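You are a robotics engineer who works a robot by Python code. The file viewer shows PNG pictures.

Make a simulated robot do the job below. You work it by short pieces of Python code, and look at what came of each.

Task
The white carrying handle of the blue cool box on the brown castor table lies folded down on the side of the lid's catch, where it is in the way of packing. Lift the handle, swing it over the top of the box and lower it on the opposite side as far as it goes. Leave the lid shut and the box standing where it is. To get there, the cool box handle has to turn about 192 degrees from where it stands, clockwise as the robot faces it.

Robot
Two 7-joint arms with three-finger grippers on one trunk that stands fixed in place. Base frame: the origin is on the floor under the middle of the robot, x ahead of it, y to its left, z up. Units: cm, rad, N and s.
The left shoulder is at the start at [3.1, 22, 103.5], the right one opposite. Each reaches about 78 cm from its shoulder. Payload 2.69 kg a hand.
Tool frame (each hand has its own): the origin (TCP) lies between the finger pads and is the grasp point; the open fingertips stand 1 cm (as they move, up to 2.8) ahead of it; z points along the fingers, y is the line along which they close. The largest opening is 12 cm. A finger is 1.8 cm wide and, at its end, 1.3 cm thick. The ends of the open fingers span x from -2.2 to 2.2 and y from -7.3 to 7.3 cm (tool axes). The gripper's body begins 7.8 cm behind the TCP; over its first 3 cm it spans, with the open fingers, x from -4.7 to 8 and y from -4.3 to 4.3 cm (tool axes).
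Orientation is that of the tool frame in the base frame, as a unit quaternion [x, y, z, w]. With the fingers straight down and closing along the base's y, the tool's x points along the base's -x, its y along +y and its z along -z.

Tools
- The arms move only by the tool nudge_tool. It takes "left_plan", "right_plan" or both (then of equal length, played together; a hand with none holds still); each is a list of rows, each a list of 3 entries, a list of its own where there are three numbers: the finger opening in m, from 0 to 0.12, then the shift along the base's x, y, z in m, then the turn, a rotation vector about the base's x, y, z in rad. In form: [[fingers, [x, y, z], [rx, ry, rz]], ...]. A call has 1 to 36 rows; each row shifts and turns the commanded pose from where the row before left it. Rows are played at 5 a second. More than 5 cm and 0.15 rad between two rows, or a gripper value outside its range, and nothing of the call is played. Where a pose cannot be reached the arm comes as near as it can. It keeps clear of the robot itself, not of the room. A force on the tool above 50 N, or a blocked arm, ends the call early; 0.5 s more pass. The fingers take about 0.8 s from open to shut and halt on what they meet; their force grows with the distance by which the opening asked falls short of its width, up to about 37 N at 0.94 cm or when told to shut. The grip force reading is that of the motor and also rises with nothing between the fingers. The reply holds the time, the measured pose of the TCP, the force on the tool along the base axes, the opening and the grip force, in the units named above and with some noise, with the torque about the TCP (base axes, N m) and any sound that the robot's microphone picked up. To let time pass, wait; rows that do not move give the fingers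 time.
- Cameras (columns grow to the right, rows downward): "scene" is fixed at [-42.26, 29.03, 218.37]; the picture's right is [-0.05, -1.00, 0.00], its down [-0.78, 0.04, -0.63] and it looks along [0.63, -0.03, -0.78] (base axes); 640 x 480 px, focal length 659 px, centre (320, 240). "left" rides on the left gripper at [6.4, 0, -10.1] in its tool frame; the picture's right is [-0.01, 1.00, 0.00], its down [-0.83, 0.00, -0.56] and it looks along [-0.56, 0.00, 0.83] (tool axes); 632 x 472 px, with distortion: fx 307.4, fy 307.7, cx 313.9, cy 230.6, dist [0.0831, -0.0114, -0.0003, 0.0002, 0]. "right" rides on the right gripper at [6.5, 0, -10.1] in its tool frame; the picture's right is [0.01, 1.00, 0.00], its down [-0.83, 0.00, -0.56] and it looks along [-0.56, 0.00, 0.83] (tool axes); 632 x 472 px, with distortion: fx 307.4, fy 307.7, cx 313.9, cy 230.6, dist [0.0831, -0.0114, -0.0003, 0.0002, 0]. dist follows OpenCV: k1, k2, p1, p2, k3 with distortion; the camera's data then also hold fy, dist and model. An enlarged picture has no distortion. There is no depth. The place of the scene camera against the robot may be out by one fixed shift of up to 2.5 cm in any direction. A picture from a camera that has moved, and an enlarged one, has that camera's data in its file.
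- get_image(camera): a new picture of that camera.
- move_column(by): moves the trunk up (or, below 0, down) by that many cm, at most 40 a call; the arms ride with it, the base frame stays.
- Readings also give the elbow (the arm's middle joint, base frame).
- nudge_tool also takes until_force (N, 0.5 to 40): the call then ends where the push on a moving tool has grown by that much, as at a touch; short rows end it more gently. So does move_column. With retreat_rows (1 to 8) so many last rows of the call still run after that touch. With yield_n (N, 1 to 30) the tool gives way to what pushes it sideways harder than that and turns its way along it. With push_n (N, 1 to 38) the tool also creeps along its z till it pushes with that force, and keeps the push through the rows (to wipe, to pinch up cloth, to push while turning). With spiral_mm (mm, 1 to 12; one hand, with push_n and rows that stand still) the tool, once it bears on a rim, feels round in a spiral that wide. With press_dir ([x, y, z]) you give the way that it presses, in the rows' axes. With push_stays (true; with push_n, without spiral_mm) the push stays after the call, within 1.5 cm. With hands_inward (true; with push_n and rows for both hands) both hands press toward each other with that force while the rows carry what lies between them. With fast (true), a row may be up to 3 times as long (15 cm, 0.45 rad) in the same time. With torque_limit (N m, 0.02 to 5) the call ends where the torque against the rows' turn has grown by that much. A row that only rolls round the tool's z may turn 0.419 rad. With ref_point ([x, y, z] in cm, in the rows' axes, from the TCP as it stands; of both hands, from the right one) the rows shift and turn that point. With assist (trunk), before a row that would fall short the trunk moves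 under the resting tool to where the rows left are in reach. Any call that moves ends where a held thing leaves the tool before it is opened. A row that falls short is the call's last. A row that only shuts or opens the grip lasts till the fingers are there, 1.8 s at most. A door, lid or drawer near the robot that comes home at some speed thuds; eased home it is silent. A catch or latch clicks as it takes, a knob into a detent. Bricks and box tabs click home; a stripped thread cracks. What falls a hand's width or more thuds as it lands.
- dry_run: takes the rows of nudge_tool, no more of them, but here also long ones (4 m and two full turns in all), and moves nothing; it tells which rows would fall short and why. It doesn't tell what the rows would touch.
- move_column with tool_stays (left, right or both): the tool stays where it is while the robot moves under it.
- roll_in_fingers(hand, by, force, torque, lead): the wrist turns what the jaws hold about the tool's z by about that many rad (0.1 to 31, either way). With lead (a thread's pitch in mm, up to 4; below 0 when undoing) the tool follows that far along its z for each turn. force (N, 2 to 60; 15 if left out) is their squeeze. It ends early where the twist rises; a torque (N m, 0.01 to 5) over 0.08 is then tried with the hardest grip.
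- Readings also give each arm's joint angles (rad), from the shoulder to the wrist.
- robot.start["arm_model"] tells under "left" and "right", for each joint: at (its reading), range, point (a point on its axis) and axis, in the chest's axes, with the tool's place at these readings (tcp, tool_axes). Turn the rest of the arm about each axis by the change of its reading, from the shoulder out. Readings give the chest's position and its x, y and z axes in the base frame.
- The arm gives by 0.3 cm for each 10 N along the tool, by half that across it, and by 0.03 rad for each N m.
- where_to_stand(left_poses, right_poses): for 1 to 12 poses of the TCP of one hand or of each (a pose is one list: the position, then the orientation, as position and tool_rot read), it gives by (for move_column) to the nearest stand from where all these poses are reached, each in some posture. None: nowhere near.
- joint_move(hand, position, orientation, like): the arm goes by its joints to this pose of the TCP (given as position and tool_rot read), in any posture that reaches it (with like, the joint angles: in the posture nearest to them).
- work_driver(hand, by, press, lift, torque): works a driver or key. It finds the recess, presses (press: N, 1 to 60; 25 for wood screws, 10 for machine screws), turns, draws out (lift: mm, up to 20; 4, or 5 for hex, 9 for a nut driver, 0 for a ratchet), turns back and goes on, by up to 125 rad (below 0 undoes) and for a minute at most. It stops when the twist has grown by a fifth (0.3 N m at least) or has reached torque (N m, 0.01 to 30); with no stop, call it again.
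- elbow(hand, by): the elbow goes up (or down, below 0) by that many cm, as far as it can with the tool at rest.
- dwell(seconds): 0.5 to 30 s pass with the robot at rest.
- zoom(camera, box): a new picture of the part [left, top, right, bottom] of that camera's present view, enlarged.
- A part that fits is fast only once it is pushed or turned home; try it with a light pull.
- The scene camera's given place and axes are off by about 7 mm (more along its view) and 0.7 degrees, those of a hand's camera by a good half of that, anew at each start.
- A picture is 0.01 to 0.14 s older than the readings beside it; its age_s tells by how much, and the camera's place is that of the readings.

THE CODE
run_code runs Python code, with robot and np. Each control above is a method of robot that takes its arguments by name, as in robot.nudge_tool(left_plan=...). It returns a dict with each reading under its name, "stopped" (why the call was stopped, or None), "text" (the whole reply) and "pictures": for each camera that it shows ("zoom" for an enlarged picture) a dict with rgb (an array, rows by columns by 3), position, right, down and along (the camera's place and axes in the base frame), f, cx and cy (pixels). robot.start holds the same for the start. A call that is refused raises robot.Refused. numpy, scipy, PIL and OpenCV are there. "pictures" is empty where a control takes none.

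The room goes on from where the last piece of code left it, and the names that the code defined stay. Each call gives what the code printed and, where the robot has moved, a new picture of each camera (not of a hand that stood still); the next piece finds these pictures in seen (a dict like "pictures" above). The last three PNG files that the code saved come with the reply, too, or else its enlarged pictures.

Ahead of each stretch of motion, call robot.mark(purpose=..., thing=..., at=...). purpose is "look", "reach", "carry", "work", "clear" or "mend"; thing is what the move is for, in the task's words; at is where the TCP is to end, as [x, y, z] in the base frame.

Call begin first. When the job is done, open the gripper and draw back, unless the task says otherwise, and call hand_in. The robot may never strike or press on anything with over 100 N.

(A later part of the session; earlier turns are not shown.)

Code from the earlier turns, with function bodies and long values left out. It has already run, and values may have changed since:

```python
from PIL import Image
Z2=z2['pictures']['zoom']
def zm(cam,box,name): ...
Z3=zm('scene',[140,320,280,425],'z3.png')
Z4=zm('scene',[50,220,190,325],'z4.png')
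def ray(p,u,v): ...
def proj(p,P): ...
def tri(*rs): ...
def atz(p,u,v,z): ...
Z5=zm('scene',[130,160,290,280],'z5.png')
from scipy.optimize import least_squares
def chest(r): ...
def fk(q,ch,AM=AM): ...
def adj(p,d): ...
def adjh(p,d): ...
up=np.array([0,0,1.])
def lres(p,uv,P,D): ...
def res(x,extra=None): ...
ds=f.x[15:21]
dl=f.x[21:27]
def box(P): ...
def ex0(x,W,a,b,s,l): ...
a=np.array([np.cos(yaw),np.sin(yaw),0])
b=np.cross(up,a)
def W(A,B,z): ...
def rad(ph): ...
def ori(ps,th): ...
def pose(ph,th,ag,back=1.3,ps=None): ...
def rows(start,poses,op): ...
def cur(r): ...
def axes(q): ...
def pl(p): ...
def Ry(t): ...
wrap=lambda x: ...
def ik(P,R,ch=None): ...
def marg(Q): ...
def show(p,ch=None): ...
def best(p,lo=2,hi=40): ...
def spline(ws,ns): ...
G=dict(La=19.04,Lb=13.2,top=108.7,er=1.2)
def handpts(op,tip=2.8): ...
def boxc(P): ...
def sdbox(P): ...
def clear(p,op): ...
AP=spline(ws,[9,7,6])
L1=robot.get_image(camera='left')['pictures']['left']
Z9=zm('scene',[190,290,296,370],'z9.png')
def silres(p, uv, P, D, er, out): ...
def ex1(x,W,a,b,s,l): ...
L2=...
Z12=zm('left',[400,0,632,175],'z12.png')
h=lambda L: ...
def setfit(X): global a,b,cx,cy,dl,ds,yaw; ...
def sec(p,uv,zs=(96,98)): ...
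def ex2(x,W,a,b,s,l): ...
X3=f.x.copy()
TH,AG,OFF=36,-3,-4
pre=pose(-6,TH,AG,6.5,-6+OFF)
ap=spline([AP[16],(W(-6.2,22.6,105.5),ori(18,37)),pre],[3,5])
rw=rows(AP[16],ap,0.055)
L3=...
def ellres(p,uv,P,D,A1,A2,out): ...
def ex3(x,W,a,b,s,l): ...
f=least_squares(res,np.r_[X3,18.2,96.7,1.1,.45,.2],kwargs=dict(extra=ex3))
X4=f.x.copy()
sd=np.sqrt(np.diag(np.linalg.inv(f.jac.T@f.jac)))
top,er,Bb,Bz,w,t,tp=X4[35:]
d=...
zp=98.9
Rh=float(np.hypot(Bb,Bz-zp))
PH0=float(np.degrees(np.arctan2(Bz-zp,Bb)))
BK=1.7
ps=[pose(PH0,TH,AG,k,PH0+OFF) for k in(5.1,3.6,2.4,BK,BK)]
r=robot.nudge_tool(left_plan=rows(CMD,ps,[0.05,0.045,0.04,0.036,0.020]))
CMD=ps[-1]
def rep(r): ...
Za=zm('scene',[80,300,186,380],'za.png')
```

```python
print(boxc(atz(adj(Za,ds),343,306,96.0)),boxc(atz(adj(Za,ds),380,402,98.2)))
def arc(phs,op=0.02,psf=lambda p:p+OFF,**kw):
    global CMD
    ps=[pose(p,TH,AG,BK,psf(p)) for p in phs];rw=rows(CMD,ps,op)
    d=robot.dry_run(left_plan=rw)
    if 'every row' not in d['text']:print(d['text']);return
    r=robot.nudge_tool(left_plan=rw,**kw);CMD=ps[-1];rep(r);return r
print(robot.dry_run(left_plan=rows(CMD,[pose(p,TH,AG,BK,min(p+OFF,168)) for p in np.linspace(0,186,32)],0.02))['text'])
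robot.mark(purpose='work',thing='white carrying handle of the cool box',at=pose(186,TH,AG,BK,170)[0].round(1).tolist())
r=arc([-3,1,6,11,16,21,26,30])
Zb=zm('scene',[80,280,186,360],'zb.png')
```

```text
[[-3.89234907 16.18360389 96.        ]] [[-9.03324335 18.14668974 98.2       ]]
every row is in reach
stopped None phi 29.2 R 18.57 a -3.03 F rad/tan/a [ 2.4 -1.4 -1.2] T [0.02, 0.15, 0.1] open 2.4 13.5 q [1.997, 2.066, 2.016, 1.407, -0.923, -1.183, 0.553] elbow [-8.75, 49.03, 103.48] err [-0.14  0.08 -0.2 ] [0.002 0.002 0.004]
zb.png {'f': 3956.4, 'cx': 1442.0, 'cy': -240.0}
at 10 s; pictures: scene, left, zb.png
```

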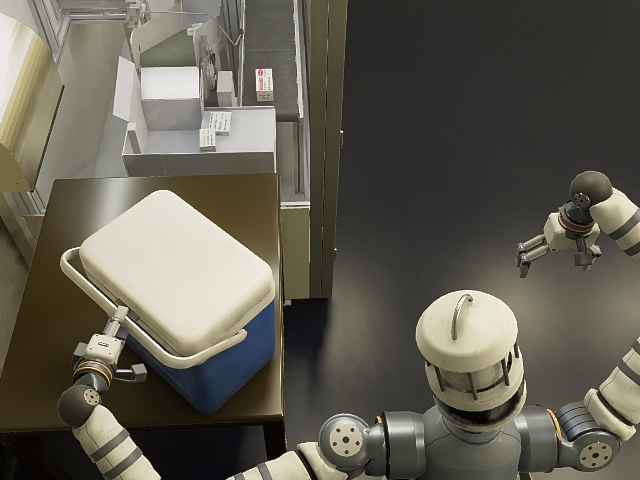

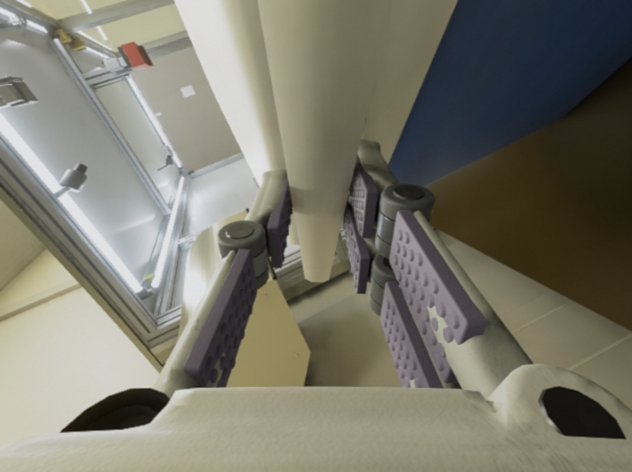

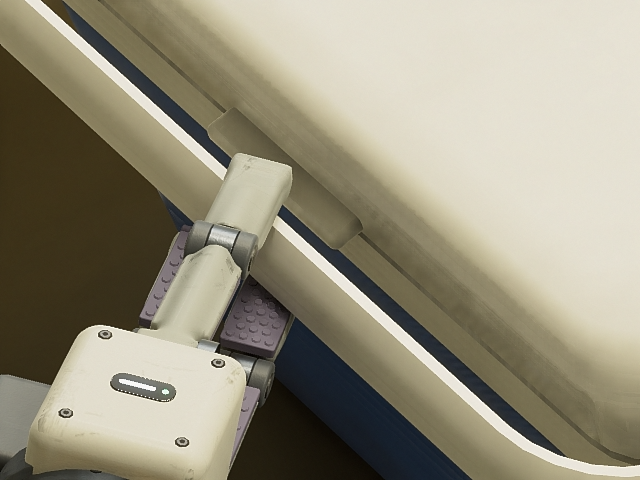

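```python
zp=99.0
r=arc([33,37,41,45,49,53,58,64,70,76,82,88,94,100])
Zc=zm('scene',[50,180,330,420],'zc.png')
```

```text
stopped None phi 100.3 R 18.48 a -3.13 F rad/tan/a [ 3.1  0.7 -0.9] T [0.04, -0.01, 0.11] open 2.4 13.5 q [2.74, 0.949, 1.466, 1.234, -1.943, -2.009, 0.749] elbow [15.77, 44.21, 117.66] err [-0.03 -0.16 -0.07] [0.003 0.003 0.001]
zc.png {'f': 1318.8, 'cx': 580.0, 'cy': 120.0}
at 13 s; pictures: scene, left, zc.png
```

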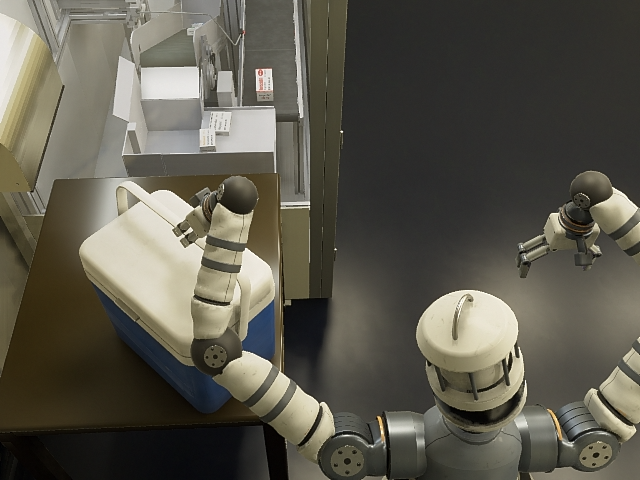

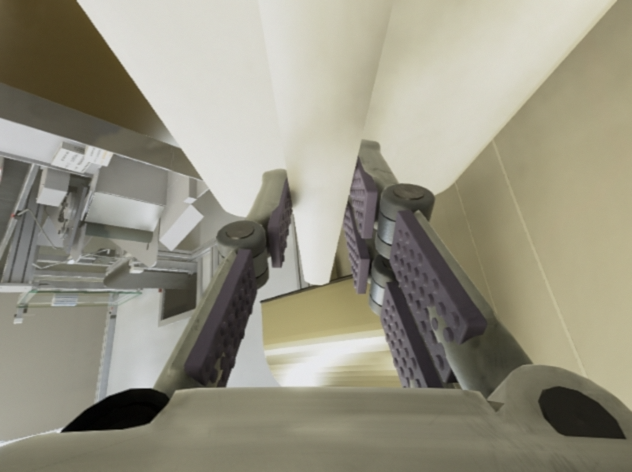

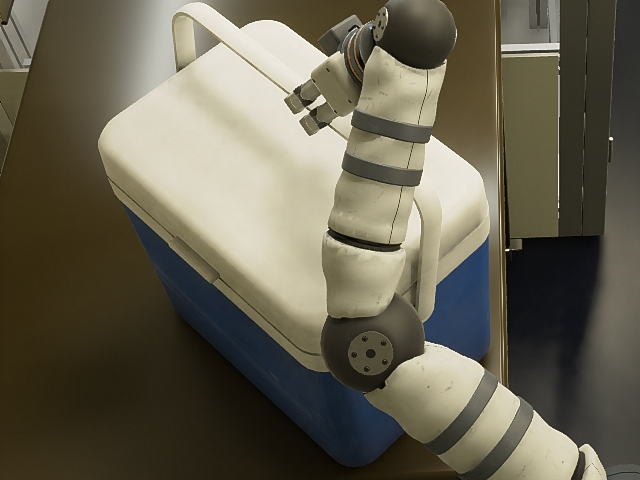

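```python
def hpts(ph):
    pts=[(-19.7,k) for k in np.linspace(0,15,8)]+[(-16.2-3.5*np.cos(t),15+3.5*np.sin(t)) for t in np.linspace(0,1.57,6)]+[(k,18.5) for k in np.linspace(-16,0,8)]
    return np.array([W(A,0,zp)+k*rad(ph) for A,k in pts])
for ph,ps in[(140,136),(160,156),(175,168),(186,170),(186,176),(186,182)]:
    p=pose(ph,TH,AG,BK,ps);k=ik(*p)
    if k is None:print(ph,ps,'far');continue
    wr=p[0]-p[1].apply([0,0,22.04]);o=[]
    for i in(6,12,18,24,30,36):
        seg=np.linspace(k[1][i],wr,20);o.append((round(float(np.linalg.norm(seg[:,None]-hpts(ph)[None],axis=2).min()),1),round(float(marg(k[0][0][i]).min()),2)))
    print(ph,ps,round(k[2],1),o)
for pm in(170,176,182,190):
    print(pm,robot.dry_run(left_plan=rows(CMD,[pose(p,TH,AG,BK,min(p+OFF,pm)) for p in np.linspace(105,190,18)],0.02))['text'][:150])
```

```text
140 136 52.5 [(6.2, -0.19), (5.8, -0.26), (8.8, -0.17), (12.2, 0.03), (14.8, 0.28), (16.5, 0.23)]
160 156 54.2 [(8.3, -0.07), (6.8, -0.18), (7.8, -0.17), (10.2, -0.05), (12.6, 0.14), (14.5, 0.33)]
175 168 55.1 [(9.3, -0.05), (8.0, -0.11), (8.2, -0.13), (9.7, -0.05), (11.7, 0.09), (13.4, 0.25)]
186 170 55.2 [(9.5, -0.04), (8.4, -0.09), (8.7, -0.11), (10.1, -0.04), (11.9, 0.1), (13.5, 0.25)]
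186 176 55.6 [(9.9, -0.04), (8.8, -0.06), (8.8, -0.19), (9.8, -0.04), (11.2, 0.08), (12.7, 0.21)]
186 182 55.8 [(10.2, -0.03), (9.3, -0.03), (9.0, -0.27), (9.6, -0.03), (10.8, 0.06), (12.0, 0.18)]
170 every row is in reach
176 every row is in reach
182 every row is in reach
190 every row is in reach
at 13 s; pictures: scene
```

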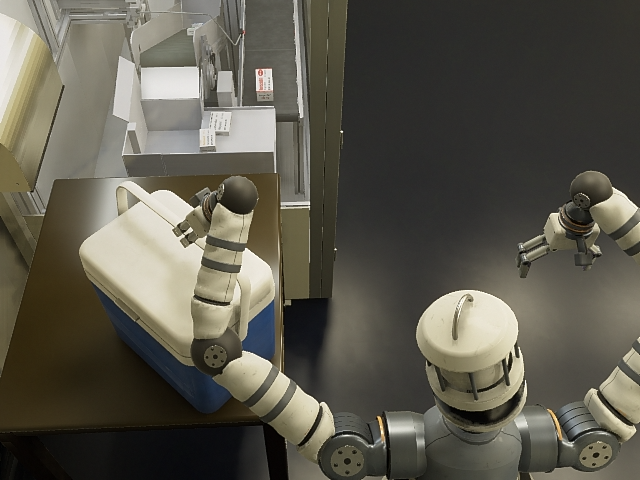

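```python
psf=lambda p:float(np.interp(p,[100,164,178,190],[96,160,171,175]))
Rh+=0.05
r=arc([104,110,116,122,127,132,137,142,147,152,157,162,167,172,176,179],psf=psf)
Zd=zm('scene',[50,180,370,420],'zd.png')
```

```text
stopped None phi 179.3 R 18.52 a -2.97 F rad/tan/a [-0.4  1.3 -3.3] T [0.11, -0.01, 0.07] open 2.44 14.7 q [2.103, 0.002, 0.351, 0.564, -1.696, -1.874, 0.449] elbow [31.95, 21.28, 107.52] err [-0.02  0.06 -0.09] [0.002 0.002 0.   ]
zd.png {'f': 1318.8, 'cx': 540.0, 'cy': 120.0}
at 17 s; pictures: scene, left, zd.png
```

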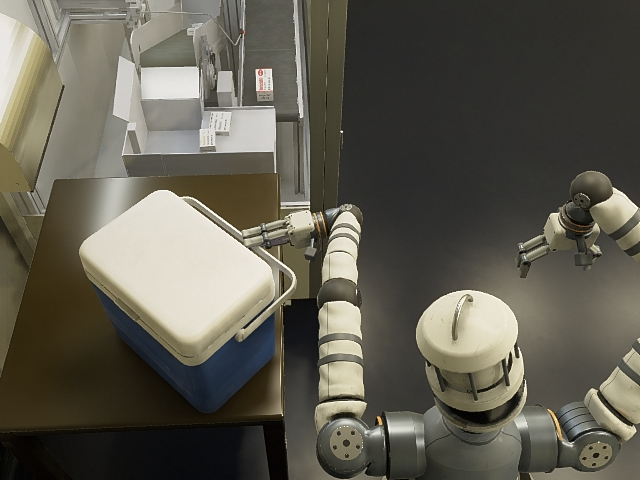

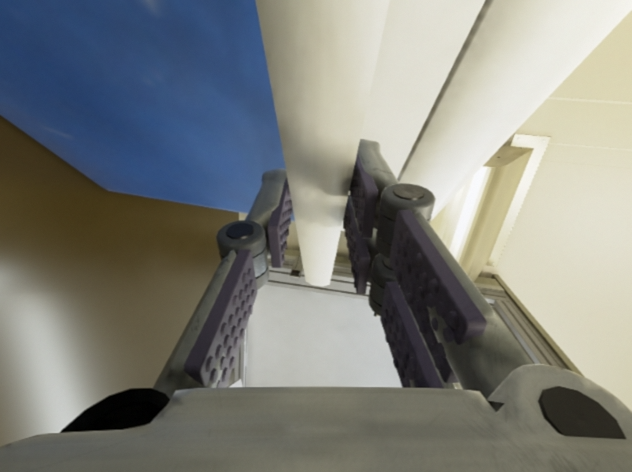

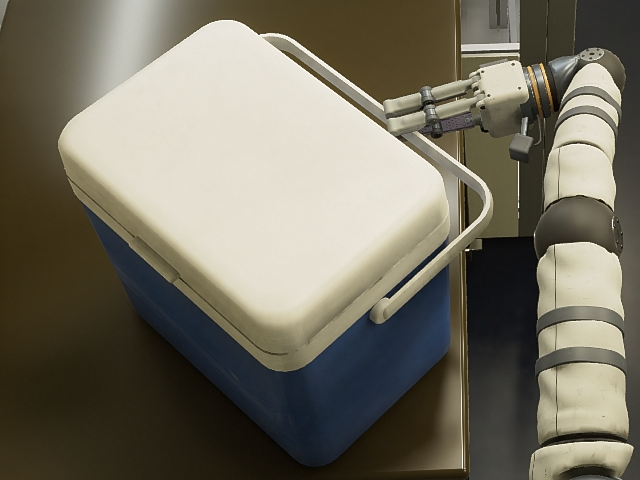

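```python
r=arc([181,182.5,183.7,184.6,185.3,186,186.6,187.2,187.8,188.4,189,189.6],psf=psf,until_force=4)
print(r['text'][:200],r['text'][-300:])
Ze=zm('scene',[50,180,370,420],'ze.png')
```

```text
stopped stopped in row 8 (left hand): the force on the tool changed by as much as was asked; the commanded pose now lies on the row's line, as far along as the tool got phi 185.8 R 18.48 a -3.14 F rad/tan/a [-0.8  0.5 -0.6] T [0.23, -0.08, -0.02] open 2.44 14.4 q [2.04, -0.01, 0.325, 0.538, -1.702, -1.871, 0.463] elbow [32.3, 20.89, 105.54] err [-0.05 -0.14  1.24] [-0.009 -0.018  0.002]
clock: 19.3
left_position: [54.34, 38.6, 97.26]
left_tool_rot: [-0.088, 0.731, 0.676, -0.034]
left_contact_force: [-1.0, 0.2, -0.4]
left_ft_torque: [0.23, -0.08, -0.02]
left_opening: 2.44
left_gripper t (down, up): [-40.0, 3.8]
chest position: [1.1, 0.11, 104.16]
chest axes: [[0.9541, 0.0, -0.2996], [0.0, 1.0, 0.0], [0.2996, 0.0, 0.9541]]
stopped in row 8 (left hand): the force on the tool changed by as much as was asked; the commanded pose now lies on the row's line, as far along as the tool got
ze.png {'f': 1318.8, 'cx': 540.0, 'cy': 120.0}
at 19 s; pictures: scene, left, ze.png
```

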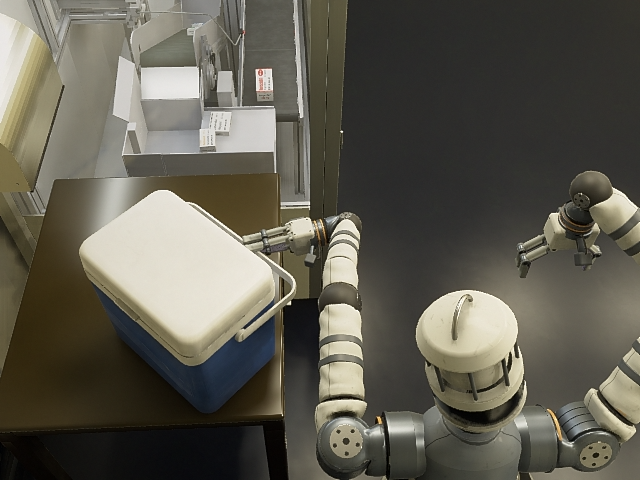

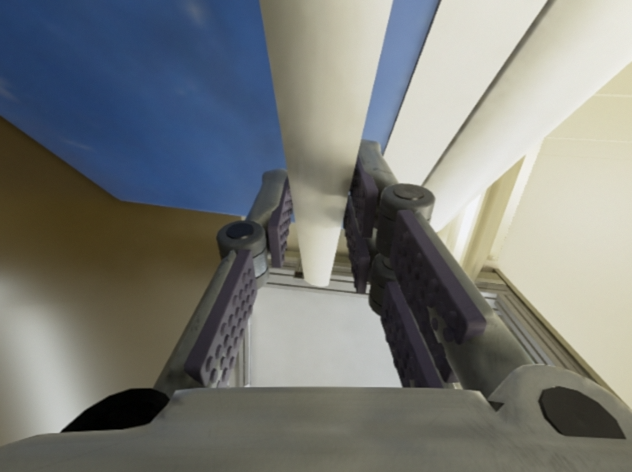

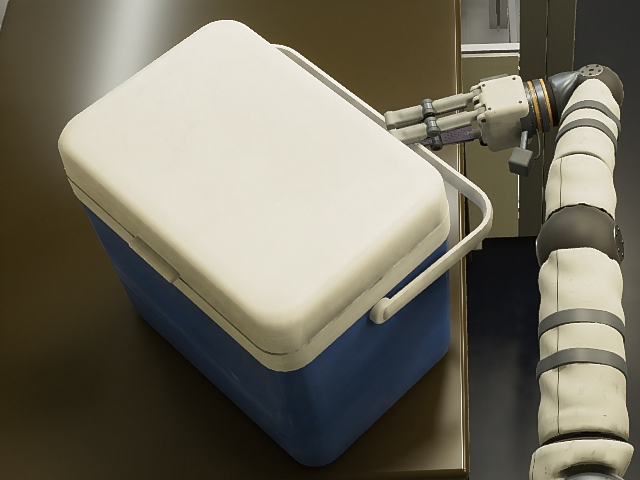

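```python
C0=cur(r);c0=boxc(C0[0])[0];print(c0)
ws=[C0,(W(c0[0]-4.5,c0[1]-4.2,c0[2]+0.3),ori(173,42)),(W(-19,-31,103),ori(155,52))]
ps=[C0]+spline(ws,[4,6]);rw=rows(C0,ps,0.055)
for p,x in zip(ps,rw):
    hp=p[0]+p[1].apply(handpts(5.5));bar=np.array([W(k,0,zp)+Rh*rad(186) for k in np.linspace(-19,19,77)])
    print(boxc(p[0]).round(1),np.linalg.norm(hp[:,None]-bar[None],axis=2).min().round(1),round(ik(*p)[2],1),round(np.linalg.norm(x[1]),3),round(np.linalg.norm(x[2]),3))
d=robot.dry_run(left_plan=rw);print(d['text'])
if 'every row' in d['text']:
    robot.mark(purpose='clear',thing='white carrying handle of the cool box',at=ps[-1][0].round(1).tolist())
    r=robot.nudge_tool(left_plan=rw);print(r['text'])
    Zf=zm('scene',[50,180,370,420],'zf.png');Zg=zm('scene',[50,180,330,420],'zg.png')
```

```text
[ -4.13310853 -19.75186932  97.26      ]
[[ -4.1 -19.8  97.3]] 2.7 55.4 0.0 0.0
[[ -5.1 -20.8  97.2]] 2.6 55.0 0.014 0.027
[[ -6.2 -21.8  97.2]] 2.5 54.7 0.015 0.026
[[ -7.3 -22.9  97.3]] 2.6 54.3 0.016 0.027
[[ -8.6 -24.   97.6]] 3.2 53.9 0.017 0.031
[[-10.1 -25.1  98.1]] 4.2 53.4 0.019 0.041
[[-11.7 -26.2  98.8]] 5.1 52.9 0.021 0.051
[[-13.4 -27.4  99.7]] 6.2 52.4 0.023 0.059
[[-15.2 -28.6 100.7]] 7.6 52.0 0.024 0.066
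[[-17.1 -29.8 101.9]] 9.1 51.6 0.025 0.071
[[-19. -31. 103.]] 10.7 51.4 0.025 0.073
every row is in reach
clock: 22.6
left_position: [52.27, 20.06, 102.85]
left_tool_rot: [-0.075, 0.792, 0.587, 0.151]
left_contact_force: [0.5, -0.2, -0.7]
left_ft_torque: [-0.01, 0.01, 0.05]
left_opening: 5.49
left_gripper_force: 0.1
left_joint angles: [2.457, -0.232, 0.552, 1.033, -1.475, -1.89, 0.894]
left_elbow: [27.72, 13.94, 117.03]
right_position: [34.57, -21.88, 113.58]
right_tool_rot: [0.001, 1.0, 0.0, 0.0]
right_contact_force: [-0.4, -1.0, 0.1]
right_ft_torque: [0.04, 0.0, 0.01]
right_opening: 11.99
right_gripper_force: 0.0
right_joint angles: [2.957, 0.663, 1.126, 1.494, -0.775, -1.92, 0.784]
right_elbow: [15.52, -38.2, 124.77]
left joints allow a turn about the tool's z of: [3.84, -2.094]
trunk travel left (down, up): [-40.0, 3.8]
chest position: [1.12, 0.04, 104.13]
chest axes: [[0.9541, 0.0, -0.2996], [0.0, 1.0, 0.0], [0.2996, 0.0, 0.9541]]
zf.png {'f': 1318.8, 'cx': 540.0, 'cy': 120.0}
zg.png {'f': 1318.8, 'cx': 580.0, 'cy': 120.0}
at 23 s; pictures: scene, left, zf.png, zg.png
```

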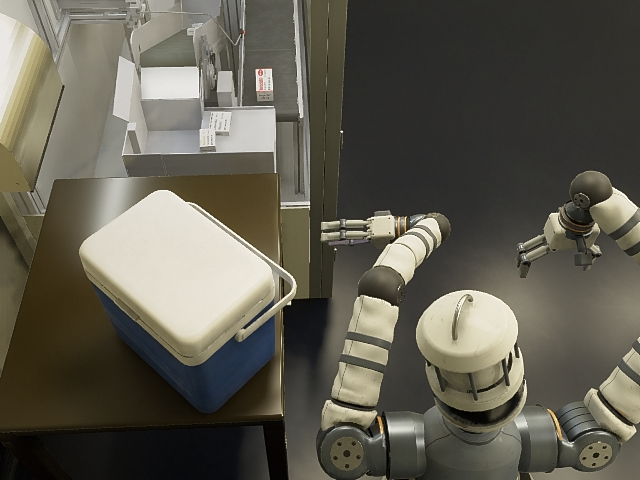

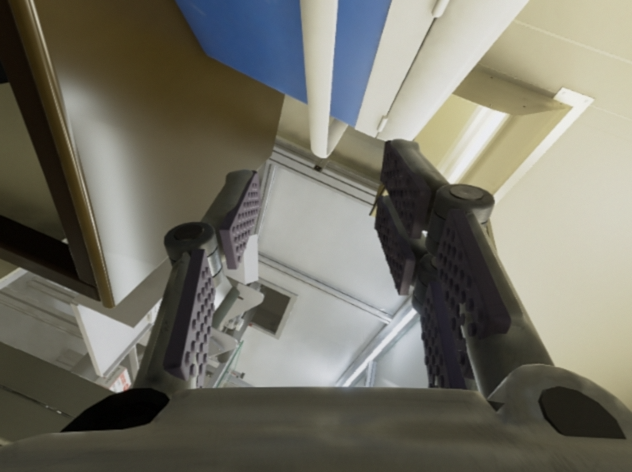

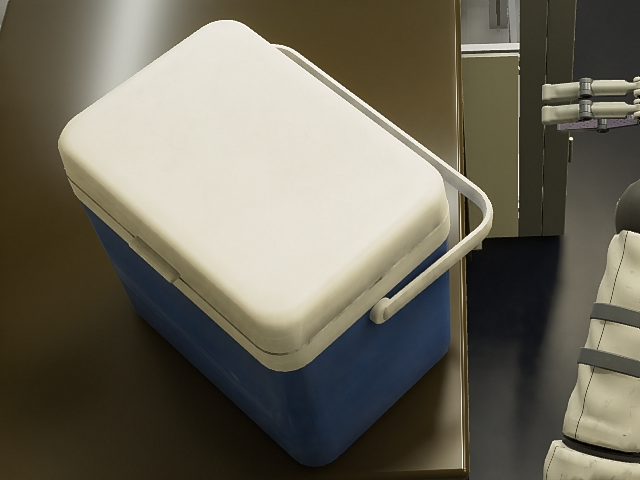

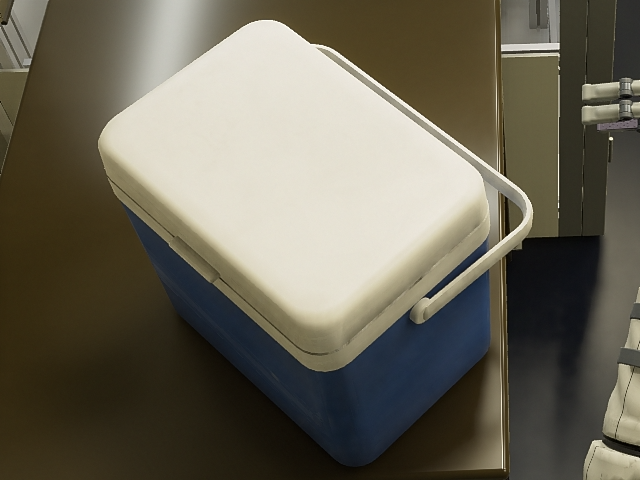

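Request:
hand_in()

```text
Handed in.
```

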